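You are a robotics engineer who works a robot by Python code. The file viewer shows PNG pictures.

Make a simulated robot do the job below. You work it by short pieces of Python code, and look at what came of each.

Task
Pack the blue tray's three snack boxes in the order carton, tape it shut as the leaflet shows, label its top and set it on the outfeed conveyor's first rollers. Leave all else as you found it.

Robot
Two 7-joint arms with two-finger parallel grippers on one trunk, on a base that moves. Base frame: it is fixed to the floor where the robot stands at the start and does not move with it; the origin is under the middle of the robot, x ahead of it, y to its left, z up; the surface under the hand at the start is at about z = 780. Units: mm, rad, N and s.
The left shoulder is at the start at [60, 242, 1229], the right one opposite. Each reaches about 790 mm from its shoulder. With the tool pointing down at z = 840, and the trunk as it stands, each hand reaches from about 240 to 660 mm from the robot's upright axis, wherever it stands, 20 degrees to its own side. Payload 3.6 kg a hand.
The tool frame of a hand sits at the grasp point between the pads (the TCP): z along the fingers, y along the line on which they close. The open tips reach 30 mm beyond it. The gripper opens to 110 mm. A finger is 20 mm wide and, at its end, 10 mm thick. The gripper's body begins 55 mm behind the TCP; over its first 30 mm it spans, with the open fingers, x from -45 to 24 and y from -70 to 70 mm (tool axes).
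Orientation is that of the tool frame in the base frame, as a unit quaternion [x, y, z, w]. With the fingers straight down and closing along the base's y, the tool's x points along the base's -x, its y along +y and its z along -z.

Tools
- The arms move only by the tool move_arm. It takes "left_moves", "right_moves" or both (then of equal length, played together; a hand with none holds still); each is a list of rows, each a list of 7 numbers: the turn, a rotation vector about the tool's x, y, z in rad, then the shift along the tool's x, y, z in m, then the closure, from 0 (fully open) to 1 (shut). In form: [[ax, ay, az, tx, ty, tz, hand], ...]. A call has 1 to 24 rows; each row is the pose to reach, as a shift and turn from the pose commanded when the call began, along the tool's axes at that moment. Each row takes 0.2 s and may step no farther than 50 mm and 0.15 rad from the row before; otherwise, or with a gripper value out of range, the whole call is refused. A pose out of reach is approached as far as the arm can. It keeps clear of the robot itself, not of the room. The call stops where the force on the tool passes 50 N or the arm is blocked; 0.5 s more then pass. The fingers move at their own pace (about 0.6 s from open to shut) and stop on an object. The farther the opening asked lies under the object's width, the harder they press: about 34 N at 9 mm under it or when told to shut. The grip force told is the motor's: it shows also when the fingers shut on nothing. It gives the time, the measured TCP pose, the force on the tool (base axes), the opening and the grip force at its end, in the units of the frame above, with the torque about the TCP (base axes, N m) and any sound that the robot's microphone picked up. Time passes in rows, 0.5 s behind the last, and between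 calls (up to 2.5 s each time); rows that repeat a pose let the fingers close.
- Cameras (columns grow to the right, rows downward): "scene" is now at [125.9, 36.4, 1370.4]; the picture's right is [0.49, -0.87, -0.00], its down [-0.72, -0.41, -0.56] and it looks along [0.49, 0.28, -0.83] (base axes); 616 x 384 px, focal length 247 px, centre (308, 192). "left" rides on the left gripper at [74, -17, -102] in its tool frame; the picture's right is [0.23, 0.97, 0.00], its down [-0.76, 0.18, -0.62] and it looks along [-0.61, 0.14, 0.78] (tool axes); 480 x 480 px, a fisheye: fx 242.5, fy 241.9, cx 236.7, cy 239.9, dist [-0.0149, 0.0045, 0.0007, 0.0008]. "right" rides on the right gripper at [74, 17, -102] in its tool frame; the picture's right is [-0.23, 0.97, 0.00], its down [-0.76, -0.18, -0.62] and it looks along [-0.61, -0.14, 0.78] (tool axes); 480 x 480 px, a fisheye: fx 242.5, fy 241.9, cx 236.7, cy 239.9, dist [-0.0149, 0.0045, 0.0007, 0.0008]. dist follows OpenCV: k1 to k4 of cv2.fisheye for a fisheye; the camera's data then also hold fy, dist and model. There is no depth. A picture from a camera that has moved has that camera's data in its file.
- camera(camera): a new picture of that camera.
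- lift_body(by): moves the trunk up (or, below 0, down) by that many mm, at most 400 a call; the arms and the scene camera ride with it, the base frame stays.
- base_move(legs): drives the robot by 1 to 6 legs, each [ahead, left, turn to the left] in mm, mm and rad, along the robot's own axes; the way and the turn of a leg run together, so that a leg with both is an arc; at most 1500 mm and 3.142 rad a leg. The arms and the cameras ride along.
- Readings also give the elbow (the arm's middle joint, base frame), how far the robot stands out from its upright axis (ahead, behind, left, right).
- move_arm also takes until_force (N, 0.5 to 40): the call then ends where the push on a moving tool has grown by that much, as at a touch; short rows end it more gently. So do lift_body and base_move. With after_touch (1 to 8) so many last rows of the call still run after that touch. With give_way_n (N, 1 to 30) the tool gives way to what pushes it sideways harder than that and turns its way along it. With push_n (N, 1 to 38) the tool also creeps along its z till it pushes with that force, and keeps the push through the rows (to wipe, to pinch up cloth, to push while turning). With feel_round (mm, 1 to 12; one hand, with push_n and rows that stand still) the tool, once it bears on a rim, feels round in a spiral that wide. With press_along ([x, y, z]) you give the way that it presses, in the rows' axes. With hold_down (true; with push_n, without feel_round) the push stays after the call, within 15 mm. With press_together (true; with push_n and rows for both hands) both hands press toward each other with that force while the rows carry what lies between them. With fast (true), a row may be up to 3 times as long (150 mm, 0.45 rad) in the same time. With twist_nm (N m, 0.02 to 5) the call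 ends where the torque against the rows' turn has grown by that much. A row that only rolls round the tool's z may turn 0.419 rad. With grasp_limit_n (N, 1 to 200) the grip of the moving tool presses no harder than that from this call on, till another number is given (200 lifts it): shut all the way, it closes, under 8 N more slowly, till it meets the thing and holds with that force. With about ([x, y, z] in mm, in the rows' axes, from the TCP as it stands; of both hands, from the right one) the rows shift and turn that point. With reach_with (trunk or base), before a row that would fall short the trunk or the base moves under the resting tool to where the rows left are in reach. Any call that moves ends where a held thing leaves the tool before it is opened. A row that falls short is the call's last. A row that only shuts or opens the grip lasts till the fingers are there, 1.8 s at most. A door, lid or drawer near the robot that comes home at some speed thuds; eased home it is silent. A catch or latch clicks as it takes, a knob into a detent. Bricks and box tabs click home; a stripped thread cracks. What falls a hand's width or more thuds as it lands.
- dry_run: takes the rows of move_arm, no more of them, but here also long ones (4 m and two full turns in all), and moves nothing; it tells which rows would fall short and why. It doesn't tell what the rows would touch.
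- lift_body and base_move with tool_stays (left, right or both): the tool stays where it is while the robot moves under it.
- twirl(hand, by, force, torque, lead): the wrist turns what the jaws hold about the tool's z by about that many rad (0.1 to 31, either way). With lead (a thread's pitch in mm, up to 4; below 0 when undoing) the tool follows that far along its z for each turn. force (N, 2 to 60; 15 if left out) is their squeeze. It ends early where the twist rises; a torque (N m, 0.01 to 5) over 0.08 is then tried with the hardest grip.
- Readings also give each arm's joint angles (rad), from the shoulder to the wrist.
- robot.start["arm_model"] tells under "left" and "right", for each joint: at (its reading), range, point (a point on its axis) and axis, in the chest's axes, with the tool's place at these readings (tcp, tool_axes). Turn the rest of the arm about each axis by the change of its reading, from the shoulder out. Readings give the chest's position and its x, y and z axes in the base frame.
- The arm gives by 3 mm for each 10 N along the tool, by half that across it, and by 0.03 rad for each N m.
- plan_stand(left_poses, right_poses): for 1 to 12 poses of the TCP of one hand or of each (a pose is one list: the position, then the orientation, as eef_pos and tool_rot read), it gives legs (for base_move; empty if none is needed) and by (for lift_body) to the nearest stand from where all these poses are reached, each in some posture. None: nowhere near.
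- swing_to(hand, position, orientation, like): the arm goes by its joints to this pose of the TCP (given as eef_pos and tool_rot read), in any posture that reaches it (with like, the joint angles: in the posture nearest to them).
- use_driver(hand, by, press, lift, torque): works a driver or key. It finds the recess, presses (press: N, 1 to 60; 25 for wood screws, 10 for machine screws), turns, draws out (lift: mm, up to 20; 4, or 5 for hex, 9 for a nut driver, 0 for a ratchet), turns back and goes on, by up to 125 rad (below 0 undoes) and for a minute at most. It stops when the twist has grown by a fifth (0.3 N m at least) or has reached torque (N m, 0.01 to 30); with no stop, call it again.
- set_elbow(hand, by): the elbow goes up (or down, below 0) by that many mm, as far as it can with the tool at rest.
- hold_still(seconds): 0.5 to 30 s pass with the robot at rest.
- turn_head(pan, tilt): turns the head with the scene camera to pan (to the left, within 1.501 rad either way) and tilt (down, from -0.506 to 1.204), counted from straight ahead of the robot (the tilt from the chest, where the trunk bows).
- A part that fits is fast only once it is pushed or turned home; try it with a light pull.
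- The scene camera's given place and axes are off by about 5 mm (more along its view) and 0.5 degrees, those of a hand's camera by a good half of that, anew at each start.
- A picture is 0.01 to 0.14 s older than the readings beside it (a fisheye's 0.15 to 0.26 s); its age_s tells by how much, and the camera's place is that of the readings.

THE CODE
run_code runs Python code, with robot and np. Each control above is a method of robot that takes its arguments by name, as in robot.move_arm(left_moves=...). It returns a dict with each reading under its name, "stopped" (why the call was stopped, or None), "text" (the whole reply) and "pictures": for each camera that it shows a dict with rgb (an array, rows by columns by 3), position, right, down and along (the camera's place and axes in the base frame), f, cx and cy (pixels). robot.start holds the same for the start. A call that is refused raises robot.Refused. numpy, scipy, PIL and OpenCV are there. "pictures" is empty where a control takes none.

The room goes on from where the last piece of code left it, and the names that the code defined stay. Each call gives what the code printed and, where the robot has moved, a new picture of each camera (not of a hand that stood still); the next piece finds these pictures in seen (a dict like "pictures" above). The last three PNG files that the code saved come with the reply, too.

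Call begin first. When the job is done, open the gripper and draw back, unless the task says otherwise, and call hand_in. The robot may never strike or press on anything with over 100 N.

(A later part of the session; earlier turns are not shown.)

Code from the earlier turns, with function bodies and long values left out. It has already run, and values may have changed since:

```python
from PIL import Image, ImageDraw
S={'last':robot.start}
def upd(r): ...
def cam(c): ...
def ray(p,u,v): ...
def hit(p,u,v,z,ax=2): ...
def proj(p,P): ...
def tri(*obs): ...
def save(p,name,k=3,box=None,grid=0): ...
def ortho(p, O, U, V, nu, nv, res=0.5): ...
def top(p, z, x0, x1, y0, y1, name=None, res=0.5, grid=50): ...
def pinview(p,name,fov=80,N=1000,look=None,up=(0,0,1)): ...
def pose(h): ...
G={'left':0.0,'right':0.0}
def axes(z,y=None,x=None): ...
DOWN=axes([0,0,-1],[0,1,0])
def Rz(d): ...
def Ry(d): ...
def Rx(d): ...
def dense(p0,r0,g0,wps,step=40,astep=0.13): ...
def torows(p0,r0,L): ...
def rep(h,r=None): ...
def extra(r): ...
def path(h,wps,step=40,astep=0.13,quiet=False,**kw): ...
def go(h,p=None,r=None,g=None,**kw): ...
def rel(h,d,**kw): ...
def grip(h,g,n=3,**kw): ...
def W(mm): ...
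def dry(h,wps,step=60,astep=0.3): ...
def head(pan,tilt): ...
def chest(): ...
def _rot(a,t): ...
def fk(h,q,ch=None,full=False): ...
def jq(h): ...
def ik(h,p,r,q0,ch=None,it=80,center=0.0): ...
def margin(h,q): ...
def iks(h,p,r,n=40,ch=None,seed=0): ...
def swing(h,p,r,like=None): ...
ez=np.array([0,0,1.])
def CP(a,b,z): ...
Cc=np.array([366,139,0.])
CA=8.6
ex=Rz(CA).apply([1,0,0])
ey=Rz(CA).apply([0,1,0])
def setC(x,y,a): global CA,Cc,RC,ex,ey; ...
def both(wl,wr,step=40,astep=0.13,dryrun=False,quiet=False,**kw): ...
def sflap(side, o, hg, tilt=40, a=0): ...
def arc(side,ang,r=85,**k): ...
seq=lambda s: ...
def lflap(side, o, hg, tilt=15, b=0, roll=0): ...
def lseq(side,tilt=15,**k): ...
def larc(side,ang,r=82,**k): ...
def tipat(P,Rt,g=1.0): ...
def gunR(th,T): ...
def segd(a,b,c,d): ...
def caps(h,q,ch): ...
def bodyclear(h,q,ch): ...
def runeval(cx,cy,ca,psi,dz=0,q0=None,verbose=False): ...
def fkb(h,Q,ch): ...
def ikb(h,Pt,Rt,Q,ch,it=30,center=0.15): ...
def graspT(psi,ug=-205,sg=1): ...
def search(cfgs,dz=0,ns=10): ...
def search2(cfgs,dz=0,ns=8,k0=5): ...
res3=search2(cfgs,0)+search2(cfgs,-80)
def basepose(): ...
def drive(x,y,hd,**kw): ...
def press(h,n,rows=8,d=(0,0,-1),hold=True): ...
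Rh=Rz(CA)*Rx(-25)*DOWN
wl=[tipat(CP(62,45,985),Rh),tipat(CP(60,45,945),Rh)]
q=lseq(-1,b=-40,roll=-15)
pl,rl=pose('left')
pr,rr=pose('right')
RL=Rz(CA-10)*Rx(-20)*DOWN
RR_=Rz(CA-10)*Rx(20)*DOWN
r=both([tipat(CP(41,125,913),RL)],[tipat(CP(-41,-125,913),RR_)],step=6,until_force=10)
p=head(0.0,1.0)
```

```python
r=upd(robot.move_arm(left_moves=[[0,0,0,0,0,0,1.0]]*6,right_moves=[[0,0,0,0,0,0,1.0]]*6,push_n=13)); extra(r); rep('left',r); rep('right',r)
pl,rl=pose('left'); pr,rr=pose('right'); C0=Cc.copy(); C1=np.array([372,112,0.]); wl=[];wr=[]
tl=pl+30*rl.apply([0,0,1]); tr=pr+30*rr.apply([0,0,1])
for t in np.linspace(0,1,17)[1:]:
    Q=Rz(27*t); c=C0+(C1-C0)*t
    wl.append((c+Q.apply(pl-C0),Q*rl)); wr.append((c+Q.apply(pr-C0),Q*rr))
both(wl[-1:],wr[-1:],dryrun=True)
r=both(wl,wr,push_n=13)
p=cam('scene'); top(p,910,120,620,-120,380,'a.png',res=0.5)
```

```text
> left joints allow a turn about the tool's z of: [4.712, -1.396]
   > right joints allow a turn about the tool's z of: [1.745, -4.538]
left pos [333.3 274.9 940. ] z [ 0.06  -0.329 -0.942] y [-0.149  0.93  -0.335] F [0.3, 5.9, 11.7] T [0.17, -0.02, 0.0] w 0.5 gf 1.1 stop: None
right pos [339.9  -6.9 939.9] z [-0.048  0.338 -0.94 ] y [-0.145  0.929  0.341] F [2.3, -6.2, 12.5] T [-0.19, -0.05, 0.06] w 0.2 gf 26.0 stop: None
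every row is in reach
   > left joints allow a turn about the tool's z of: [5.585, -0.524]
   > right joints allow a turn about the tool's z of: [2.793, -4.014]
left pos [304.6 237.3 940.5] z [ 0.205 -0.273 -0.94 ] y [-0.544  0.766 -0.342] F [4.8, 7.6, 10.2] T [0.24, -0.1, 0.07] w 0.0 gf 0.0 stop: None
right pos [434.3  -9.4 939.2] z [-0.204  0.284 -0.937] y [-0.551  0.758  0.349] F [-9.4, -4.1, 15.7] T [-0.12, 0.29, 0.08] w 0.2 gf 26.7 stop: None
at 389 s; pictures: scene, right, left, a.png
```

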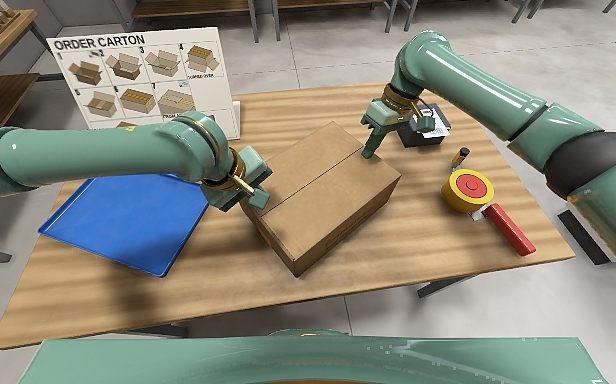

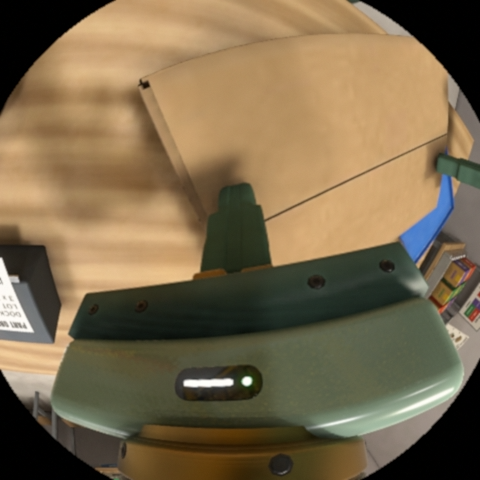

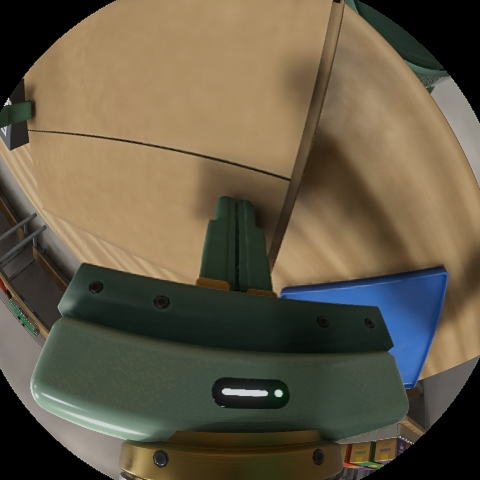

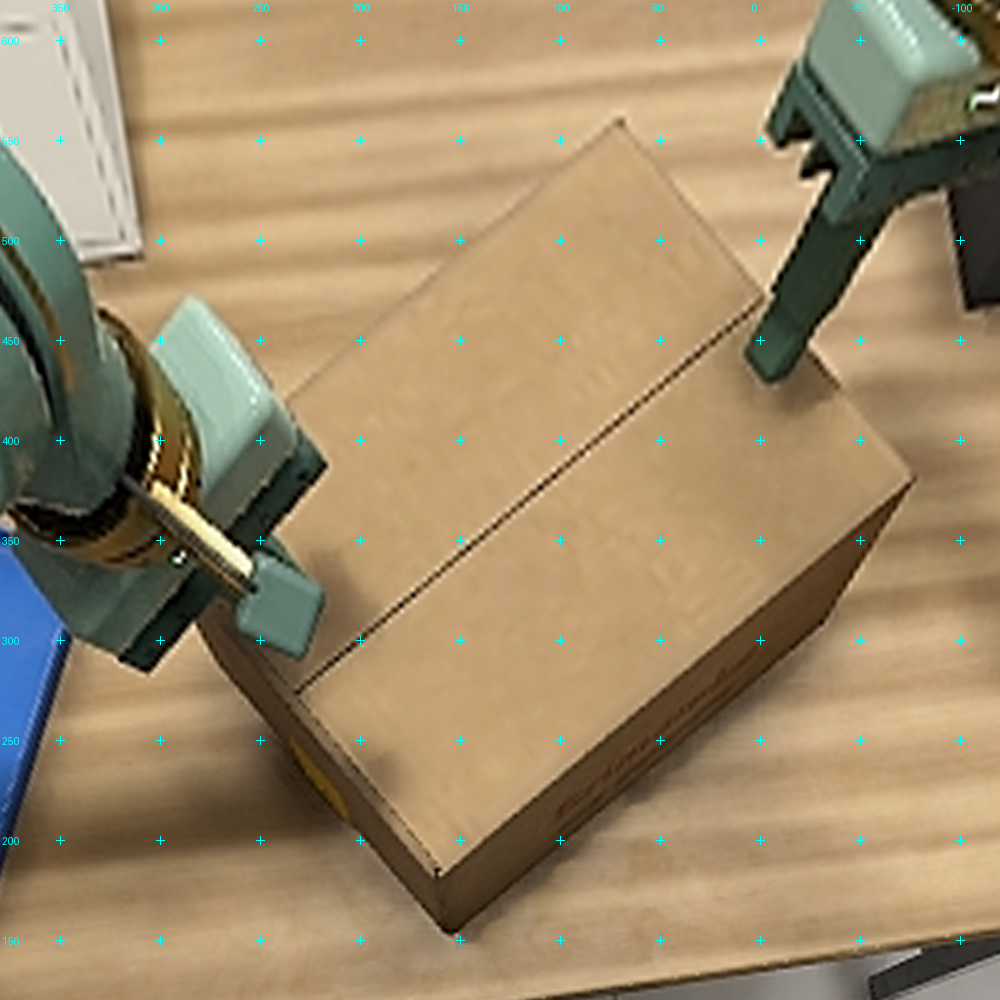

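```python
setC(373,115,40.4)
pl,rl=pose('left'); pr,rr=pose('right')
r=both([(pl+[0,0,30],),(pl+[0,0,90],),([280,330,1060],Rz(20)*Rx(-15)*DOWN)],[(pr+[0,0,30],),(pr+[0,0,90],),([350,-200,1080],Rz(20)*DOWN)])
for x in res3:
    if x[1]==(50,35,-1,460,0,250,-100) and x[2]==0: print(x[6]); Qtape=x[6]
PSI=35; GP=np.array([-213,30.4,10.5]); GR=axes([np.sin(np.radians(PSI)),0,-np.cos(np.radians(PSI))],[0,-1,0])
GUN0=(np.array([514.4,-307.3,807.5]),Rz(18.2))
def g2t(p,Rg): return (np.array(p,float)+Rg.apply(GP),Rg*GR)
pk=g2t(*GUN0); print(pk[0])
def chest_at(x,y,hd,z=1230):
    Q=Rz(hd); return (np.array([x,y,z])+Q.apply([41,0,0]),Q.as_matrix()@np.array(robot.start['chest axes']).T)
chA=chest_at(-90,170,-8)
wp=[g2t(CP(0,-195,850),gunR(100,ey)),g2t(CP(0,-230,930),gunR(90,ey)),g2t([520,-200,960],gunR(60,Rz(60).apply([0,1,0]))),g2t([514,-307,950],Rz(18.2)),pk]
wp=[wp[0],wp[1],wp[3],wp[4]]
L=dense(wp[0][0],wp[0][1],0,wp[1:],step=50,astep=0.2); q,e=ik('right',*wp[0],Qtape[0],chA); print(q,e)
for p,r_,g in L:
    q,e=ik('right',p,r_,q,chA,center=0.1,it=30); print(p,q,round(e,1),round(margin('right',q),2))
for q in iks('right',*pk,ch=chA): print('pick',q,round(margin('right',q),2))
```

```text
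> left joints allow a turn about the tool's z of: [5.76, -1.047]
   > right joints allow a turn about the tool's z of: [1.92, -4.712]
left pos [ 282.3  327.7 1053.3] z [ 0.076 -0.248 -0.966] y [-0.334  0.906 -0.259] F [-0.2, -0.1, 0.6] T [0.02, -0.01, 0.0] w 0.0 gf 0.0 stop: None
right pos [ 351.8 -200.  1072.4] z [ 0.002 -0.002 -1.   ] y [-0.341  0.94  -0.002] F [0.3, -0.4, -0.2] T [-0.03, 0.02, -0.02] w 0.2 gf 25.9 stop: None
[[ 1.321  0.662 -1.162  1.227  2.068 -0.949 -0.255]
 [ 1.337  0.704 -1.23   1.347  2.012 -0.869 -0.174]
 [ 1.467  0.723 -1.255  1.379  2.058 -0.95  -0.063]
 [ 1.535  0.767 -1.327  1.555  1.89  -0.885  0.097]
 [ 1.544  0.766 -1.359  1.964  1.391 -0.952  0.672]
 [ 1.552  0.63  -1.388  2.207  1.141 -1.261  1.096]
 [ 1.555  0.664 -1.375  1.924  1.253 -1.025  0.717]
 [ 1.575  0.611 -1.373  1.565  1.48  -0.877  0.292]
 [ 1.574  0.441 -1.293  1.048  1.808 -0.889 -0.23 ]
 [ 1.633  0.521 -1.509  1.611  1.124 -0.874  0.496]
 [ 1.566  0.388 -1.554  1.896  0.783 -1.305  0.908]
 [ 1.437  0.116 -1.666  1.963  0.634 -1.814  1.1  ]
 [ 1.301  0.084 -1.777  1.857  0.432 -1.745  1.144]
 [ 1.461  0.357 -1.609  1.882  0.712 -1.202  1.071]]
[ 302.561 -344.948  818.   ]
[ 1.337  0.705 -1.198  1.299  2.033 -0.907 -0.184] 0.0023675818840856993
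[ 534.269  -90.691 1098.743] [ 1.408  0.727 -1.187  1.374  1.941 -0.952 -0.077] 0.0 0.92
[ 533.774  -90.11  1143.   ] [ 1.479  0.733 -1.166  1.422  1.875 -1.021  0.006] 0.0 0.99
[ 518.333 -107.079 1130.833] [ 1.412  0.773 -1.087  1.447  1.918 -1.1   -0.211] 0.0 0.94
[ 502.892 -124.048 1118.667] [ 1.348  0.809 -1.015  1.469  1.954 -1.181 -0.416] 0.0 0.91
[ 487.452 -141.018 1106.5  ] [ 1.288  0.843 -0.951  1.49   1.982 -1.257 -0.611] 0.0 0.88
[ 472.011 -157.987 1094.333] [ 1.232  0.877 -0.895  1.513  2.002 -1.327 -0.8  ] 0.0 0.86
[ 456.57  -174.956 1082.167] [ 1.177  0.913 -0.846  1.537  2.013 -1.385 -0.986] 0.0 0.85
[ 441.129 -191.925 1070.   ] [ 1.123  0.952 -0.803  1.564  2.016 -1.429 -1.172] 0.0 0.85
[ 425.688 -208.894 1057.833] [ 1.065  0.993 -0.763  1.595  2.01  -1.458 -1.361] 0.0 0.85
[ 410.247 -225.864 1045.667] [ 1.001  1.038 -0.722  1.628  1.994 -1.47  -1.553] 0.0 0.87
[ 394.806 -242.833 1033.5  ] [ 0.926  1.084 -0.675  1.664  1.969 -1.465 -1.751] 0.0 0.85
[ 379.365 -259.802 1021.333] [ 0.834  1.13  -0.616  1.7    1.935 -1.443 -1.956] 0.0 0.81
[ 363.925 -276.771 1009.167] [ 0.717  1.174 -0.534  1.735  1.894 -1.407 -2.168] 0.0 0.78
[ 348.484 -293.741  997.   ] [ 0.564  1.207 -0.416  1.767  1.846 -1.363 -2.388] 0.0 0.61
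[ 333.043 -310.71   984.833] [ 0.363  1.209 -0.232  1.794  1.791 -1.335 -2.612] 0.0 0.39
[ 317.602 -327.679  972.667] [ 0.161  1.115  0.022  1.812  1.724 -1.401 -2.834] 0.0 0.17
[ 302.161 -344.648  960.5  ] [ 0.317  0.457  0.528  1.821  1.597 -2.212 -2.982] 16.9 0.02
[ 302.294 -344.748  913.   ] [ 0.043  0.88   0.189  1.75   1.571 -1.431 -2.982] 63.3 0.02
[ 302.428 -344.848  865.5  ] [ 0.041  1.083 -0.13   1.654  1.571 -0.998 -2.982] 96.4 0.02
[ 302.561 -344.948  818.   ] [ 0.136  1.088 -0.358  1.532  1.571 -0.809 -2.982] 131.4 0.02
pick [ 0.194  1.144 -0.478  1.529 -1.916  0.732 -0.664] 0.95
pick [ 1.285  1.298 -1.953  1.528 -1.299  0.255 -0.629] 0.61
pick [ 0.059  0.774  0.065  1.528 -2.345  1.197 -0.967] 0.52
pick [ 0.306  0.196  0.671  1.528  1.167 -1.852  2.638] 0.36
pick [ 1.314 -0.074  1.991  1.528 -0.103 -1.784  1.477] 0.33
pick [ 0.707 -0.097  1.224  1.529  0.731 -2.086  2.25 ] 0.3
pick [ 0.621 -0.06   1.112  1.528  2.571  2.074 -2.202] 0.29
pick [ 1.53   1.255 -2.281  1.528  2.265 -0.163  2.383] 0.28
pick [ 1.542  1.251 -2.298  1.528 -0.925  0.158 -0.865] 0.27
pick [ 0.903 -0.141  1.472  1.528  2.239  2.055 -2.507] 0.26
pick [ 0.985 -0.145  1.575  1.528  0.37  -2.022  1.915] 0.26
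pick [ 0.853  1.311 -1.409  1.528  1.792 -0.393  2.775] 0.23
pick [ 1.703  1.188 -2.544  1.528 -0.114  0.107 -1.567] 0.02
at 394 s; pictures: scene, right, left
```

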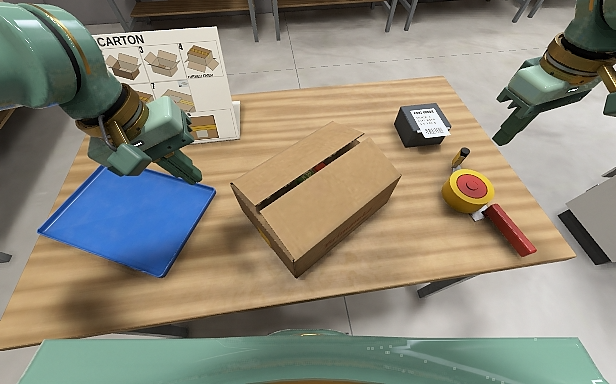

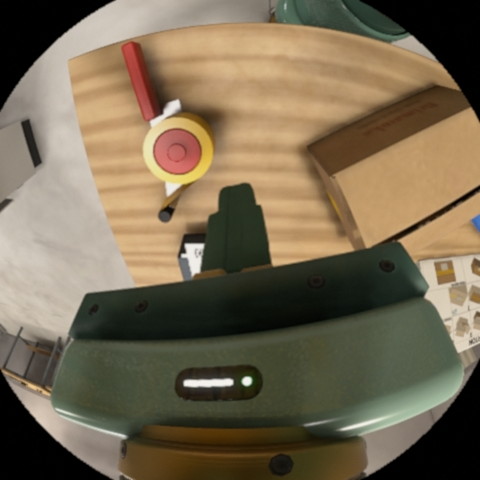

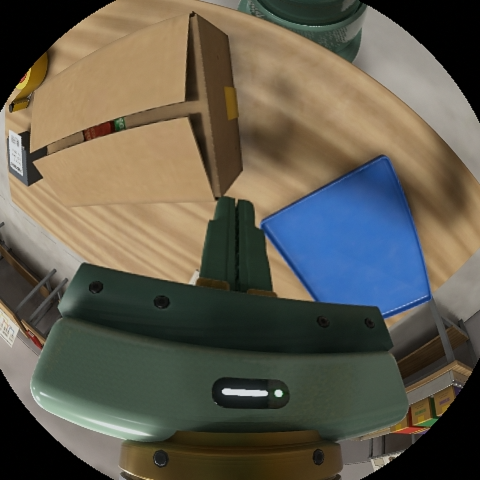

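```python
r=drive(-85,165,-8)
pre=pk[0]+[0,0,130]-60*Rz(18.2).apply([1,0,0])
for q0 in ([0.853,1.311,-1.409,1.528,1.792,-0.393,2.775],[1.53,1.255,-2.281,1.528,2.265,-0.163,2.383]):
    q,e=ik('right',pre,pk[1],q0,center=0.1); print(q,e,fk('right',q,full=True)[2][3]); 
    q1,e=ik('right',pk[0],pk[1],q); print(q1,e,fk('right',q1,full=True)[2][3])
print(jq('right'),pose('right')[0])
```

```text
base [-86.9   164.1    -0.144] None
[ 1.056  1.729 -1.417  1.933  1.905 -0.595  2.874] 0.002382861549540929 [-114.728 -391.913 1237.129]
[ 0.88   1.342 -1.44   1.59   1.712 -0.379  2.861] 0.037022913814999676 [ -28.258 -388.741 1152.59 ]
[ 1.969  1.77  -2.193  1.933  1.824 -0.797  2.965] 0.10220278347526428 [-132.625 -387.159 1194.272]
[ 1.505  1.301 -2.213  1.591  1.939 -0.187  2.687] 0.23432113850778322 [   1.481 -390.138 1185.059]
[ 1.578  1.134 -1.302  1.92   2.342 -2.171  1.196] [ 307.5 -230.  1072.8]
at 397 s; pictures: scene, right, left
```

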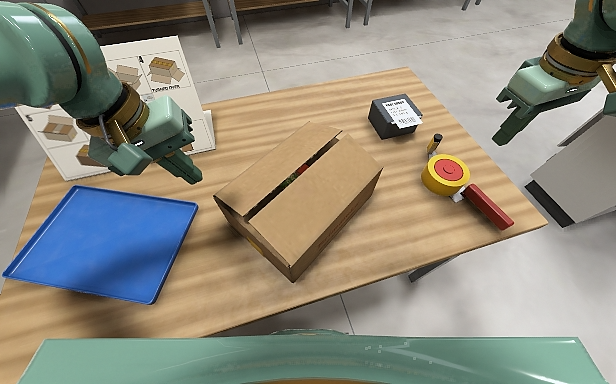

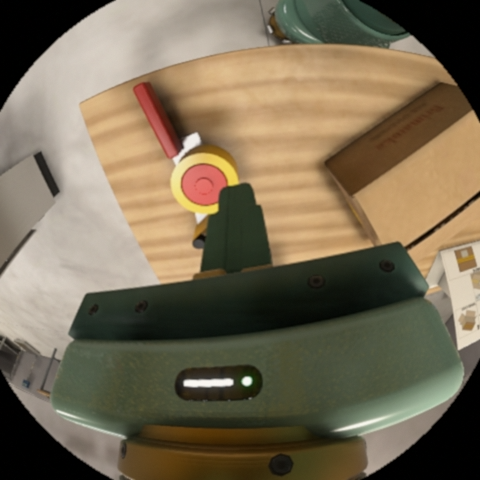

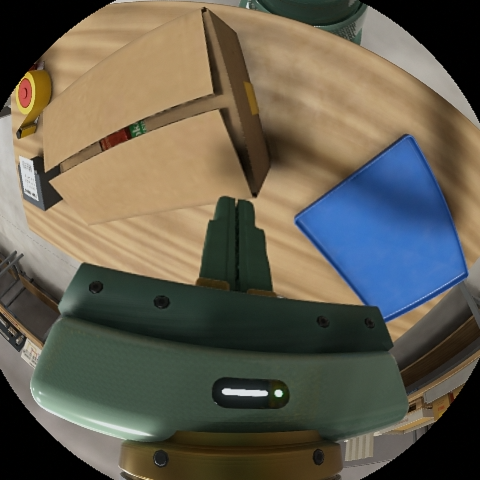

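```python
out=[]
for bx in (-300,-200,-100):
  for by in (-300,-150,0,150):
    for hd in (-30,-10,10,30):
        ch=chest_at(bx,by,hd)
        Q0=np.array([[1.2,0.9,-1.3,1.5,2.0,-0.8,s] for s in (-2.6,2.6)]+[[0.6,0.9,-0.6,1.5,2.0,-0.8,s] for s in (-2.6,2.6)]+[[1.2,0.5,-1.3,1.5,1.0,-0.8,s] for s in (-2.6,2.6)])
        Q,E,pts=ikb('right',np.tile(pk[0],(6,1)),np.tile(pk[1].as_matrix(),(6,1,1)),Q0,ch,30,center=0.05)
        for q,e in zip(Q,E):
            if e<2 and q[5]<0 and q[1]>0.2: out.append((round(min(margin('right',q),-q[5],q[3]-0.4),2),bx,by,hd,q))
out.sort(key=lambda x:-x[0])
for o in out[:14]: print(o)
print()
for o in [o for o in out if o[4][6]<0][:8]: print(o)
```

```text
(np.float64(0.92), -300, -300, 10, array([ 1.184,  0.515, -1.649,  1.41 ,  0.836, -1.003, -1.704]))
(np.float64(0.91), -200, -150, -10, array([ 1.114,  0.577, -1.615,  1.605,  0.817, -0.932, -1.998]))
(np.float64(0.87), -300, -300, 10, array([ 0.885,  0.471, -1.169,  1.41 ,  0.758, -1.172, -1.966]))
(np.float64(0.82), -300, -300, 10, array([ 0.782,  0.422, -0.993,  1.41 ,  0.715, -1.226, -2.07 ]))
(np.float64(0.78), -300, -150, 10, array([ 1.107,  0.883, -1.574,  1.538,  0.853, -0.782, -1.985]))
(np.float64(0.77), -300, -150, 10, array([ 0.759,  0.821, -1.046,  1.538,  0.88 , -0.964, -2.234]))
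(np.float64(0.76), -300, -150, 10, array([ 0.751,  0.818, -1.033,  1.538,  0.88 , -0.968, -2.24 ]))
(np.float64(0.75), -200, -150, -10, array([ 0.815,  0.533, -1.187,  1.605,  0.82 , -1.106, -2.254]))
(np.float64(0.74), -300, -300, 30, array([ 1.059,  1.021, -1.611,  1.77 ,  0.687, -1.061, -1.388]))
(np.float64(0.74), -300, -300, 30, array([ 0.605,  0.951, -0.998,  1.77 ,  0.7  , -1.189, -1.661]))
(np.float64(0.74), -300, -300, 30, array([ 0.454,  0.876, -0.772,  1.77 ,  0.694, -1.244, -1.782]))
(np.float64(0.74), -100, -150, -30, array([ 1.075,  0.343, -1.666,  1.665,  0.806, -1.013, -2.096]))
(np.float64(0.73), -200, -150, -10, array([ 0.797,  0.526, -1.16 ,  1.605,  0.819, -1.117, -2.27 ]))
(np.float64(0.71), -200, -300, 10, array([ 1.051,  0.626, -1.626,  1.801,  0.696, -1.294, -1.412]))

(np.float64(0.92), -300, -300, 10, array([ 1.184,  0.515, -1.649,  1.41 ,  0.836, -1.003, -1.704]))
(np.float64(0.91), -200, -150, -10, array([ 1.114,  0.577, -1.615,  1.605,  0.817, -0.932, -1.998]))
(np.float64(0.87), -300, -300, 10, array([ 0.885,  0.471, -1.169,  1.41 ,  0.758, -1.172, -1.966]))
(np.float64(0.82), -300, -300, 10, array([ 0.782,  0.422, -0.993,  1.41 ,  0.715, -1.226, -2.07 ]))
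(np.float64(0.78), -300, -150, 10, array([ 1.107,  0.883, -1.574,  1.538,  0.853, -0.782, -1.985]))
(np.float64(0.77), -300, -150, 10, array([ 0.759,  0.821, -1.046,  1.538,  0.88 , -0.964, -2.234]))
(np.float64(0.76), -300, -150, 10, array([ 0.751,  0.818, -1.033,  1.538,  0.88 , -0.968, -2.24 ]))
(np.float64(0.75), -200, -150, -10, array([ 0.815,  0.533, -1.187,  1.605,  0.82 , -1.106, -2.254]))
at 397 s; pictures: none, as the robot has not moved
```

```python
r=drive(-200,-130,-8)
pre=pk[0]+[0,0,170]-20*Rz(18.2).apply([1,0,0])
q,e=ik('right',pre,pk[1],[1.114,0.577,-1.615,1.605,0.817,-0.932,-1.998],center=0.1); print(q,e,pose('right')[0])
r=grip('right',W(56))
r=swing('right',pre,pk[1],q)
r=go('right',pk[0]+[0,0,70]-20*Rz(18.2).apply([1,0,0]),pk[1])
p=cam('right'); top(p,826,200,460,-420,-220,'a.png',res=0.25,grid=20)
```

```text
base [-196.2   -131.6     -0.138] None
[ 1.404  0.867 -1.496  2.074  1.253 -1.301 -1.912] 0.0005945671999071048 [ 196.8 -520.3 1072.3]
   > right joints allow a turn about the tool's z of: [1.92, -4.712]
right pos [ 197.  -521.  1072.4] z [ 0.002 -0.002 -1.   ] y [-0.203  0.979 -0.002] F [-0.7, 0.6, -0.7] T [0.01, -0.01, 0.01] w 56.3 gf 0.1 stop: None
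right pos [ 281.8 -350.4  989.2] z [ 0.543  0.174 -0.822] y [ 0.311 -0.95   0.004] F [-0.4, -0.4, 0.4] T [-0.02, -0.02, 0.03] w 56.3 gf 0.2 stop: None
[ 1.381  0.86  -1.47   2.075  1.257 -1.328 -1.911]
   > right joints allow a turn about the tool's z of: [5.934, -1.745]
right pos [ 286.9 -350.5  885.7] z [ 0.55   0.18  -0.815] y [ 0.309 -0.951 -0.001] F [0.9, -0.7, -0.2] T [0.02, -0.01, -0.01] w 56.3 gf 0.1 stop: None
at 409 s; pictures: scene, right, left, a.png
```

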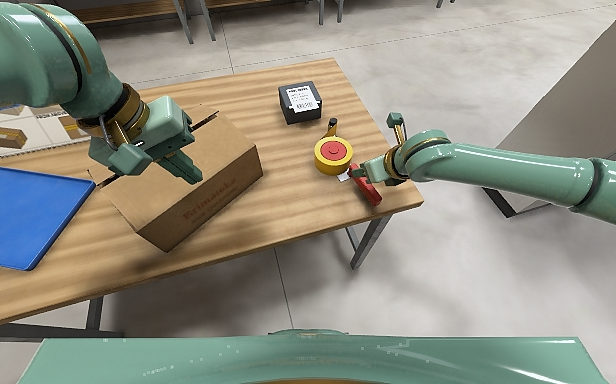

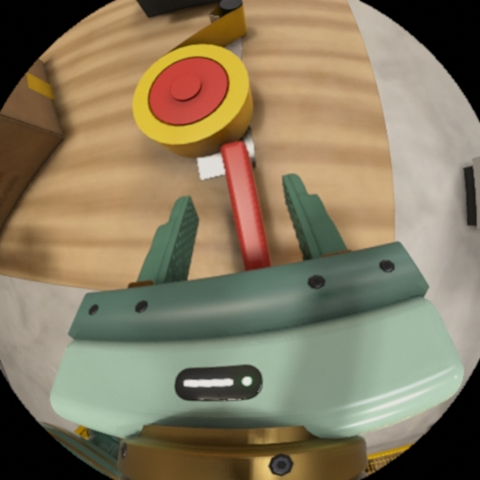

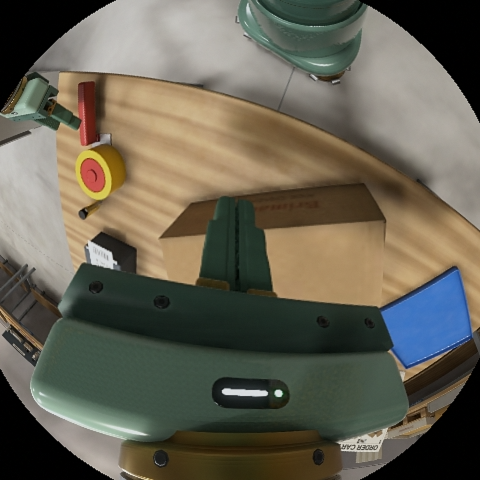

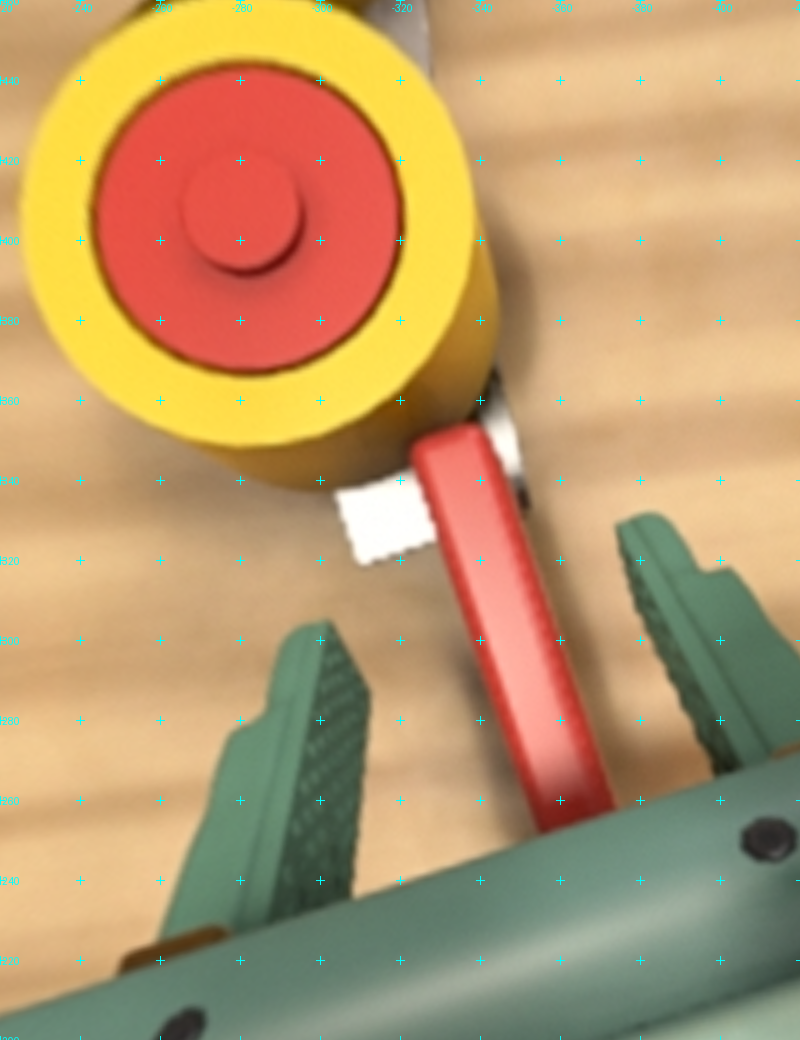

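```python
tp=np.array([305.5,-345.5,818])
r=go('right',tp+[0,0,25]-8*Rz(18.2).apply([1,0,0]),pk[1])
r=go('right',tp,pk[1],step=6,until_force=4)
r=grip('right',1.0,n=6,grasp_limit_n=200)
PICKED=pose('right'); Hg=cam('right')
```

```text
> right joints allow a turn about the tool's z of: [5.76, -1.92]
right pos [ 296.6 -349.2  844.5] z [ 0.54   0.188 -0.821] y [ 0.319 -0.948 -0.008] F [-0.4, -0.6, -0.6] T [0.0, -0.03, -0.03] w 56.3 gf 0.1 stop: None
   > right joints allow a turn about the tool's z of: [5.236, -1.92]
right pos [ 304.9 -346.3  817.1] z [ 0.548  0.174 -0.818] y [ 0.309 -0.951  0.005] F [-0.1, -0.5, 0.3] T [-0.01, -0.03, -0.04] w 56.3 gf 0.0 stop: None
   > right joints allow a turn about the tool's z of: [5.236, -1.92]
right pos [ 305.6 -344.2  817.8] z [ 0.545  0.176 -0.819] y [ 0.312 -0.95   0.003] F [-0.6, -0.9, -0.1] T [0.03, 0.01, 0.02] w 22.0 gf 33.9 stop: None
at 417 s; pictures: scene, right
```

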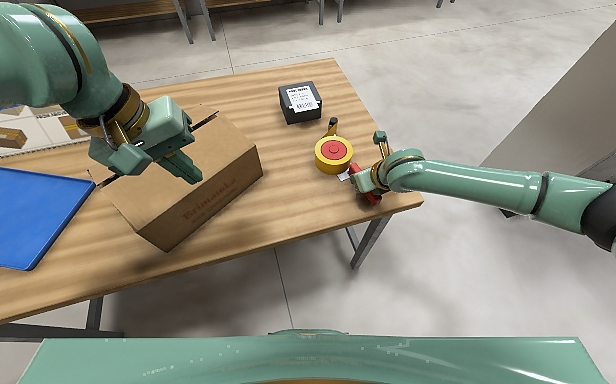

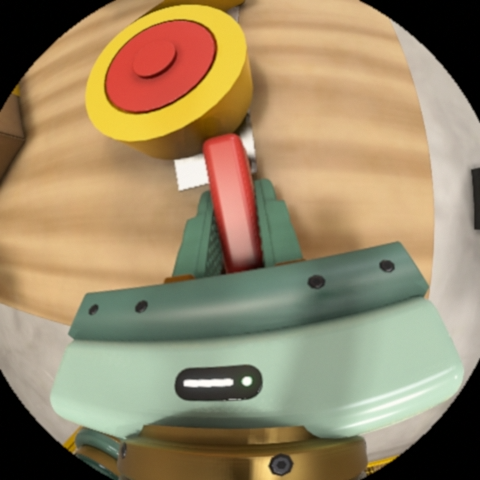

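```python
r=go('right',PICKED[0]+[0,0,30],PICKED[1],step=6)
r=upd(robot.hold_still(seconds=1)); rep('right',r)
p=cam('right')
def diffim(a,b,name,k=2):
    im=np.stack([a['rgb'][...,1],b['rgb'][...,1],b['rgb'][...,1]],-1); Image.fromarray(im).resize((480*k,480*k),Image.BICUBIC).save(name)
diffim(Hg,p,'a.png')
```

```text
> right joints allow a turn about the tool's z of: [5.76, -1.92]
right pos [ 304.4 -345.3  847.7] z [ 0.543  0.173 -0.822] y [ 0.313 -0.95   0.007] F [0.3, -0.5, -4.3] T [-0.17, 0.37, -0.02] w 22.0 gf 34.6 stop: None
right pos [ 304.5 -345.2  847.3] z [ 0.543  0.171 -0.822] y [ 0.312 -0.95   0.009] F [0.0, -0.2, -4.4] T [-0.18, 0.36, -0.03] w 22.0 gf 33.9 stop: None
at 422 s; pictures: scene, right, a.png
```

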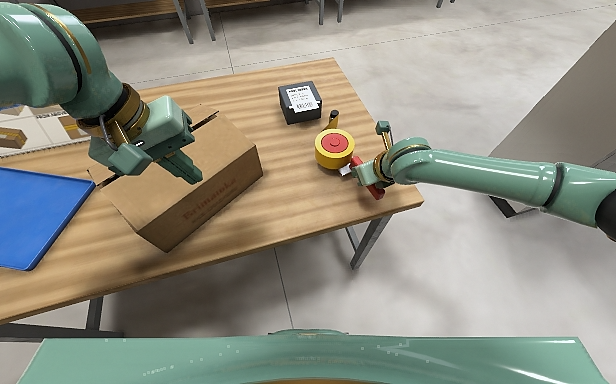

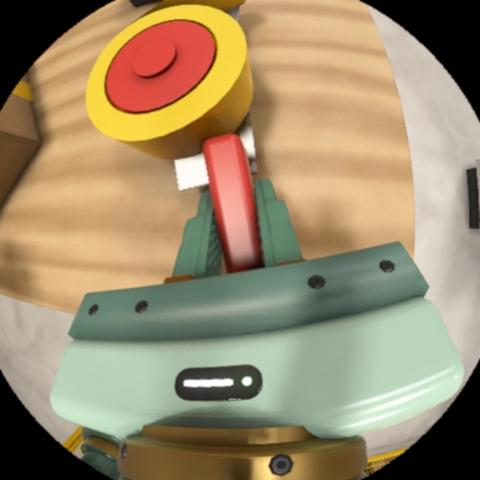

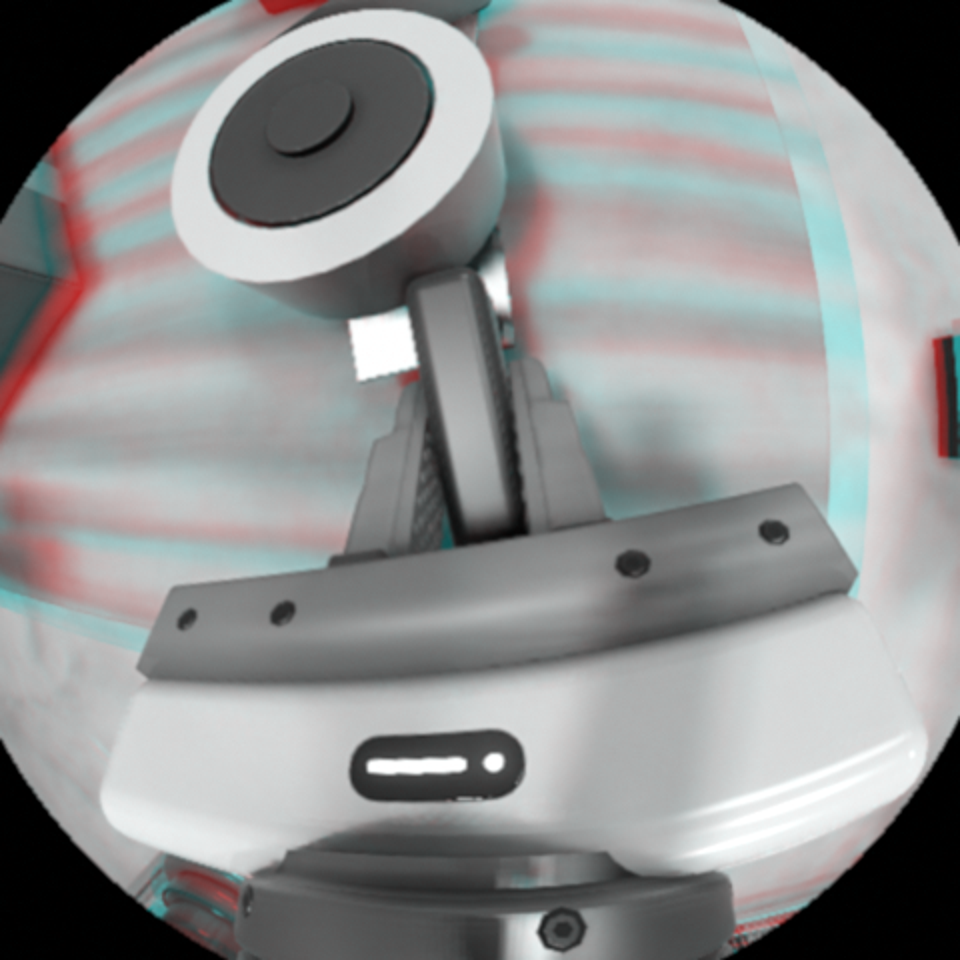

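```python
def gunpose():
    p,r=pose('right'); Rg=r*GR.inv(); return p-Rg.apply(GP),Rg
Rup=gunR(90,ey)*GR
w=[([300,-345,1000],PICKED[1]),([270,-440,1170],Rup)]
dry('right',w)
r=path('right',w,step=25,astep=0.09); print(jq('right'),gunpose()[0])
r=drive(-85,165,-8); print(gunpose()[0])
p=cam('right'); diffim(Hg,p,'a.png')
```

```text
every row is in reach
   > right joints allow a turn about the tool's z of: [4.014, -2.094]
   > right joints allow a turn about the tool's z of: [2.967, -3.142]
right pos [ 268.8 -437.8 1169.8] z [ 0.627  0.534 -0.568] y [-0.651  0.759 -0.006] F [-0.3, 0.3, -4.3] T [0.03, 0.07, -0.02] w 22.0 gf 34.7 stop: None
[ 1.599  1.292 -1.269  2.059  1.981 -0.944  0.145] [ 258.949 -407.907  956.697]
base [-88.    166.6    -0.143] None
[ 370.401 -112.8    957.524]
at 437 s; pictures: scene, right, left, a.png
```

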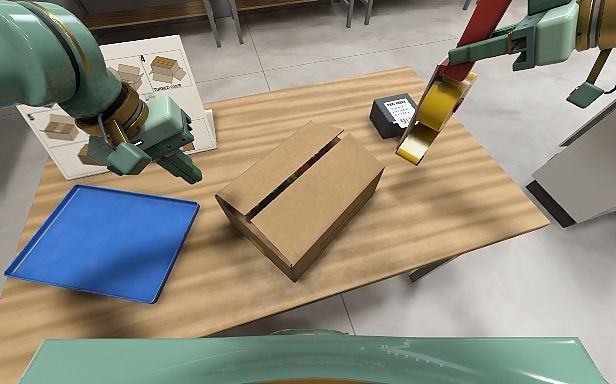

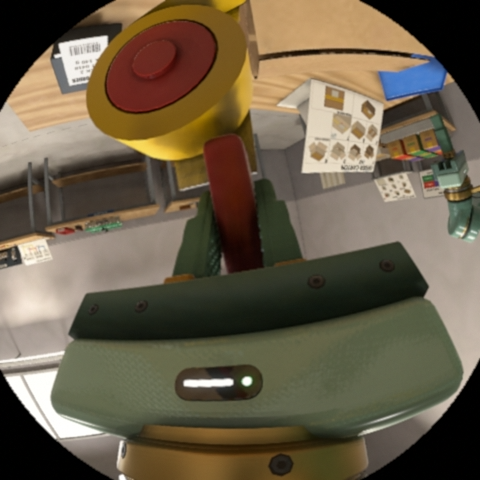

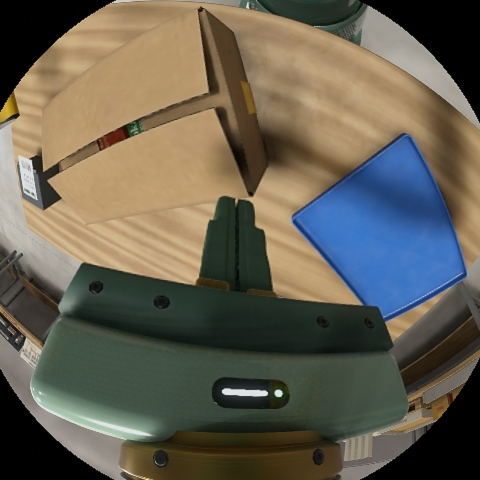

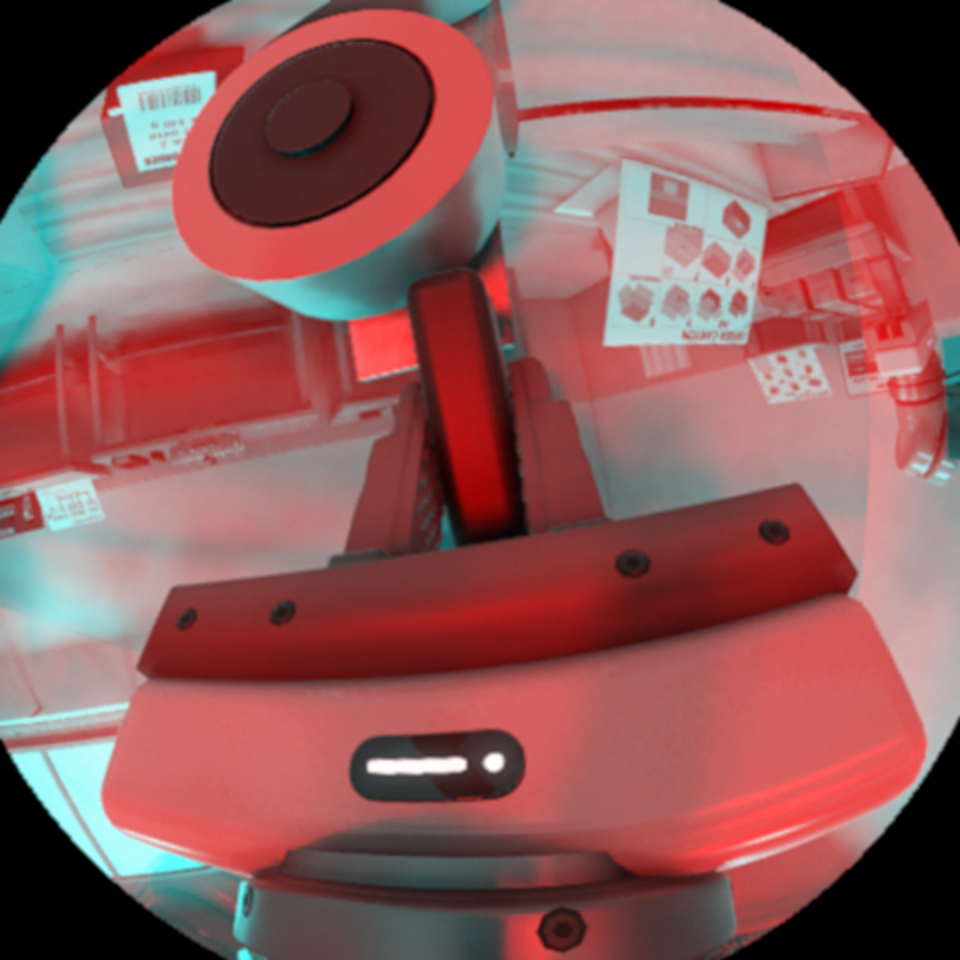

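```python
t=np.radians(33); RH=axes(-ey*np.sin(t)-ez*np.cos(t),x=ey)
w=[tipat(CP(0,90,1010),RH,W(50)),tipat(CP(0,70,965),RH,W(50))]
dry('left',w+[tipat(CP(0,70,908),RH,W(50))])
r=path('left',w)
r=path('left',[tipat(CP(0,70,906),RH,W(50))],step=6,until_force=12)
r=press('left',22)
print(jq('left'),S['last']['left_elbow'])
p=head(-0.1,0.95); top(p,910,120,620,-120,380,'a.png',res=0.5)
pl=cam('left'); top(pl,910,120,620,-120,380,'b.png',res=0.5)
```

```text
every row is in reach
   > left joints allow a turn about the tool's z of: [5.061, -1.745]
left pos [317.8 181.8 990.1] z [ 0.352 -0.413 -0.84 ] y [0.762 0.647 0.002] F [0.3, 0.7, -0.2] T [-0.02, -0.02, 0.04] w 49.8 gf 0.1 stop: None
   > left joints allow a turn about the tool's z of: [5.061, -2.443]
   > stopped in row 10 (left hand): the force on the tool changed by as much as was asked; the commanded pose now lies on the row's line, as far along as the tool got
left pos [315.5 179.  940.3] z [ 0.358 -0.421 -0.834] y [0.763 0.646 0.001] F [0.3, 0.7, 4.5] T [-0.01, -0.05, 0.0] w 49.8 gf 0.1 stop: stopped in row 10 (left hand): the force on the tool changed by as much as was asked; the commanded pose now lies on the row's line, as far along as the tool got
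   > left joints allow a turn about the tool's z of: [5.061, -2.443]
left pos [317.1 179.7 939.4] z [ 0.367 -0.429 -0.825] y [0.763 0.647 0.003] F [1.0, -0.3, 23.0] T [-0.26, -0.07, 0.05] w 49.8 gf 0.1 stop: None
[ 1.168  0.728 -1.501  2.299  1.054 -1.44   1.302] [253.8, 552.9, 1096.3]
at 451 s; pictures: scene, left, a.png, b.png
```

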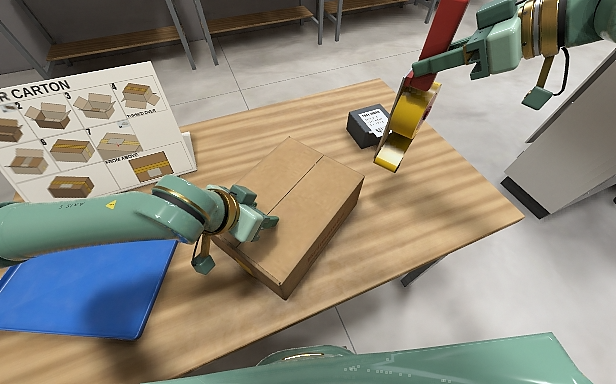

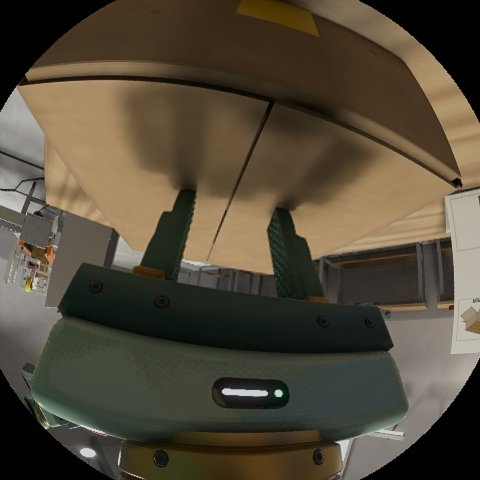

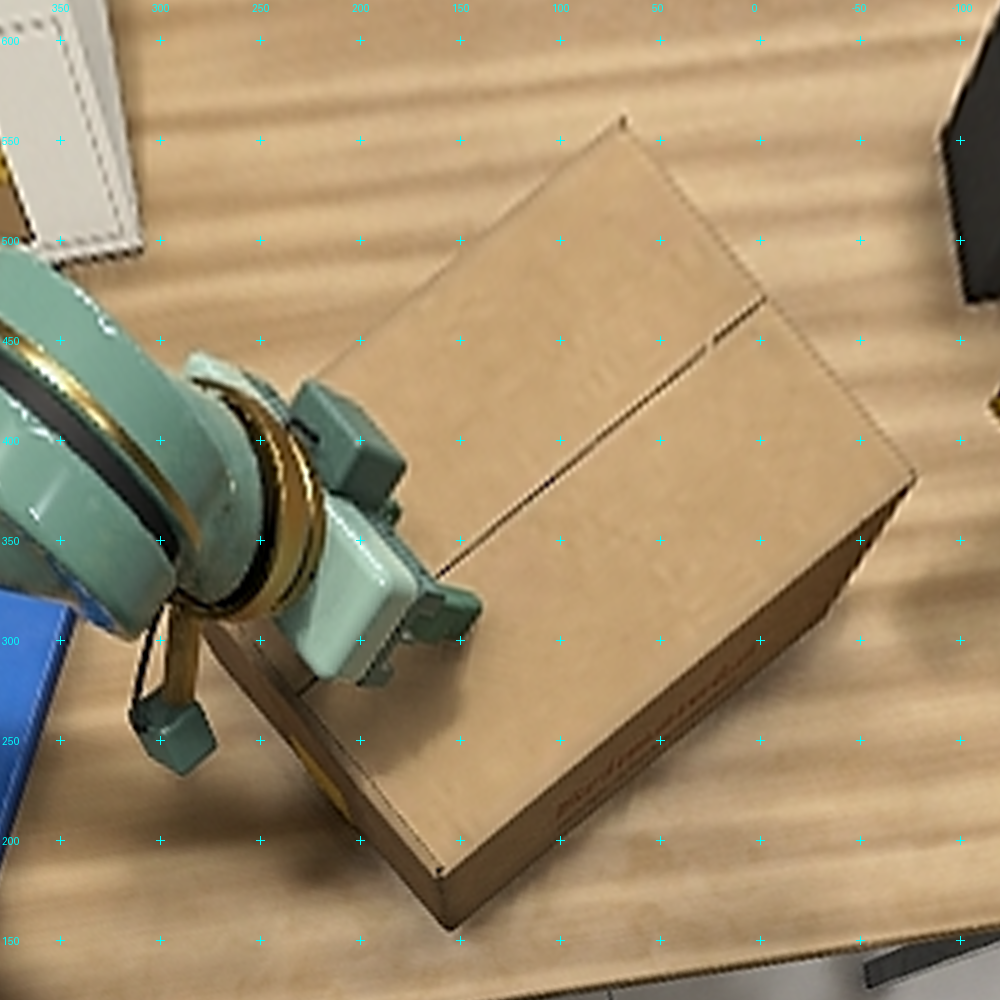

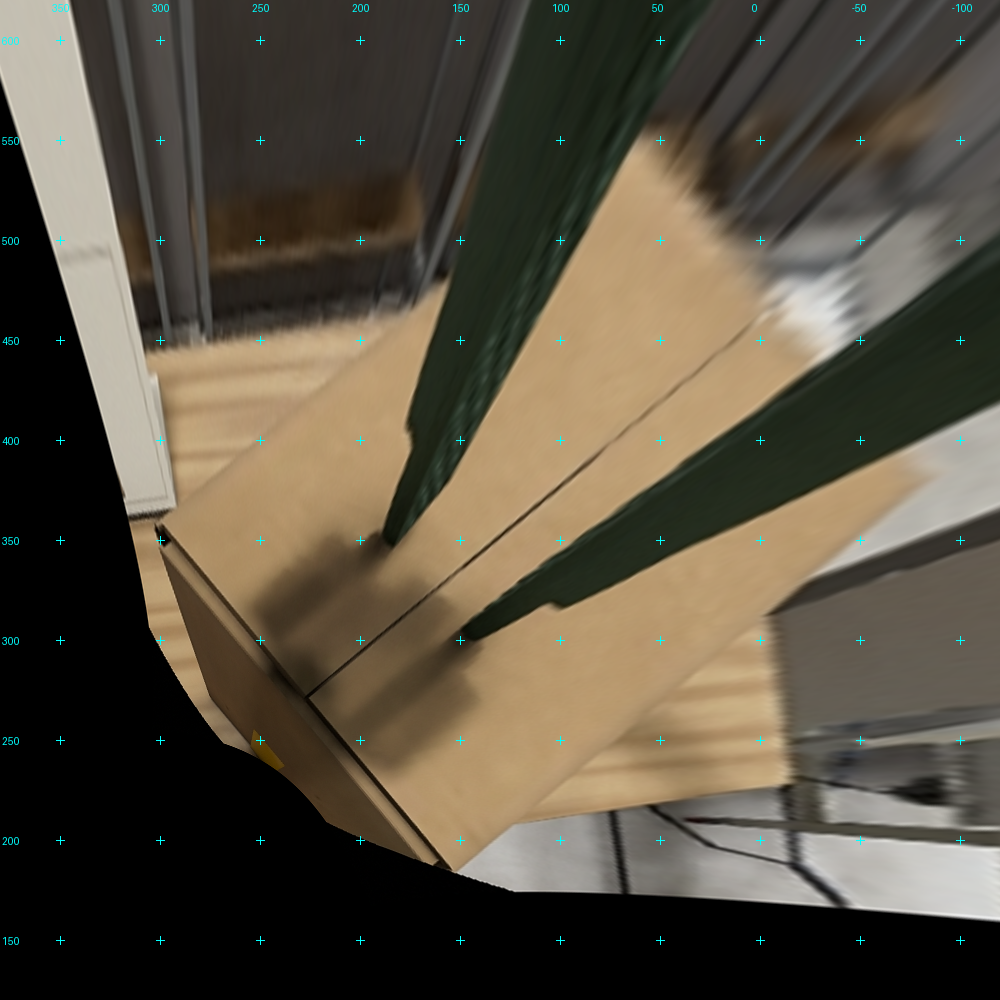

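```python
setC(371.5,113.5,40.4); ZT=909.5
AO=0.0
def gw(s,z,th,a=None): return g2t(CP(AO if a is None else a,s,z),gunR(th,ey))
def gstate():
    p,Rg=gunpose(); d=p-Cc; u=Rg.apply([1,0,0]); return np.array([d@ex,d@ey,p[2],np.degrees(np.arctan2(-u[2],-u@ey)),np.degrees(np.arcsin(u@ex))])
dry('right',[gw(-200,960,100),gw(-200,930,100),gw(-195,850,100),gw(-169,850,100),gw(-169,910,100),gw(-157,921,95),gw(-80,921,88),gw(0,921,80)])
r=path('right',[gw(-195,965,100),gw(-190,925,100)],step=25); print(gstate(),jq('right'))
def mark(p,name,k,box,pts):
    im=save(p,name,k,box); d=ImageDraw.Draw(im)
    for P in pts:
        u,v=proj(p,P); X=(u-box[0]+.5)*k; Y=(v-box[1]+.5)*k; d.ellipse([X-3,Y-3,X+3,Y+3],outline=(0,255,255))
    im.save(name)
def rollerpts():
    p,Rg=gunpose(); return [p+Rg.apply([0,0,w]) for w in (-24,0,24)]+[CP(0,b,ZT) for b in (-157,-100,0)]
p=cam('scene'); c=proj(p,gunpose()[0]).astype(int); mark(p,'a.png',8,(c[0]-60,c[1]-70,c[0]+60,c[1]+40),rollerpts())
p=cam('left'); c=proj(p,gunpose()[0]).astype(int); mark(p,'b.png',8,(c[0]-60,c[1]-50,c[0]+60,c[1]+40),rollerpts())
```

```text
every row is in reach
   > right joints allow a turn about the tool's z of: [3.491, -3.142]
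right pos [ 529.9  -87.8 1127. ] z [ 0.556  0.607 -0.568] y [-0.641  0.748  0.173] F [-0.7, -0.2, -4.0] T [-0.01, 0.01, -0.01] w 22.0 gf 34.2 stop: None
[  -0.32  -189.164  922.425   99.954   -0.241] [ 1.543  0.759 -1.286  1.401  2.086 -0.976 -0.007]
at 458 s; pictures: scene, right, a.png, b.png
```

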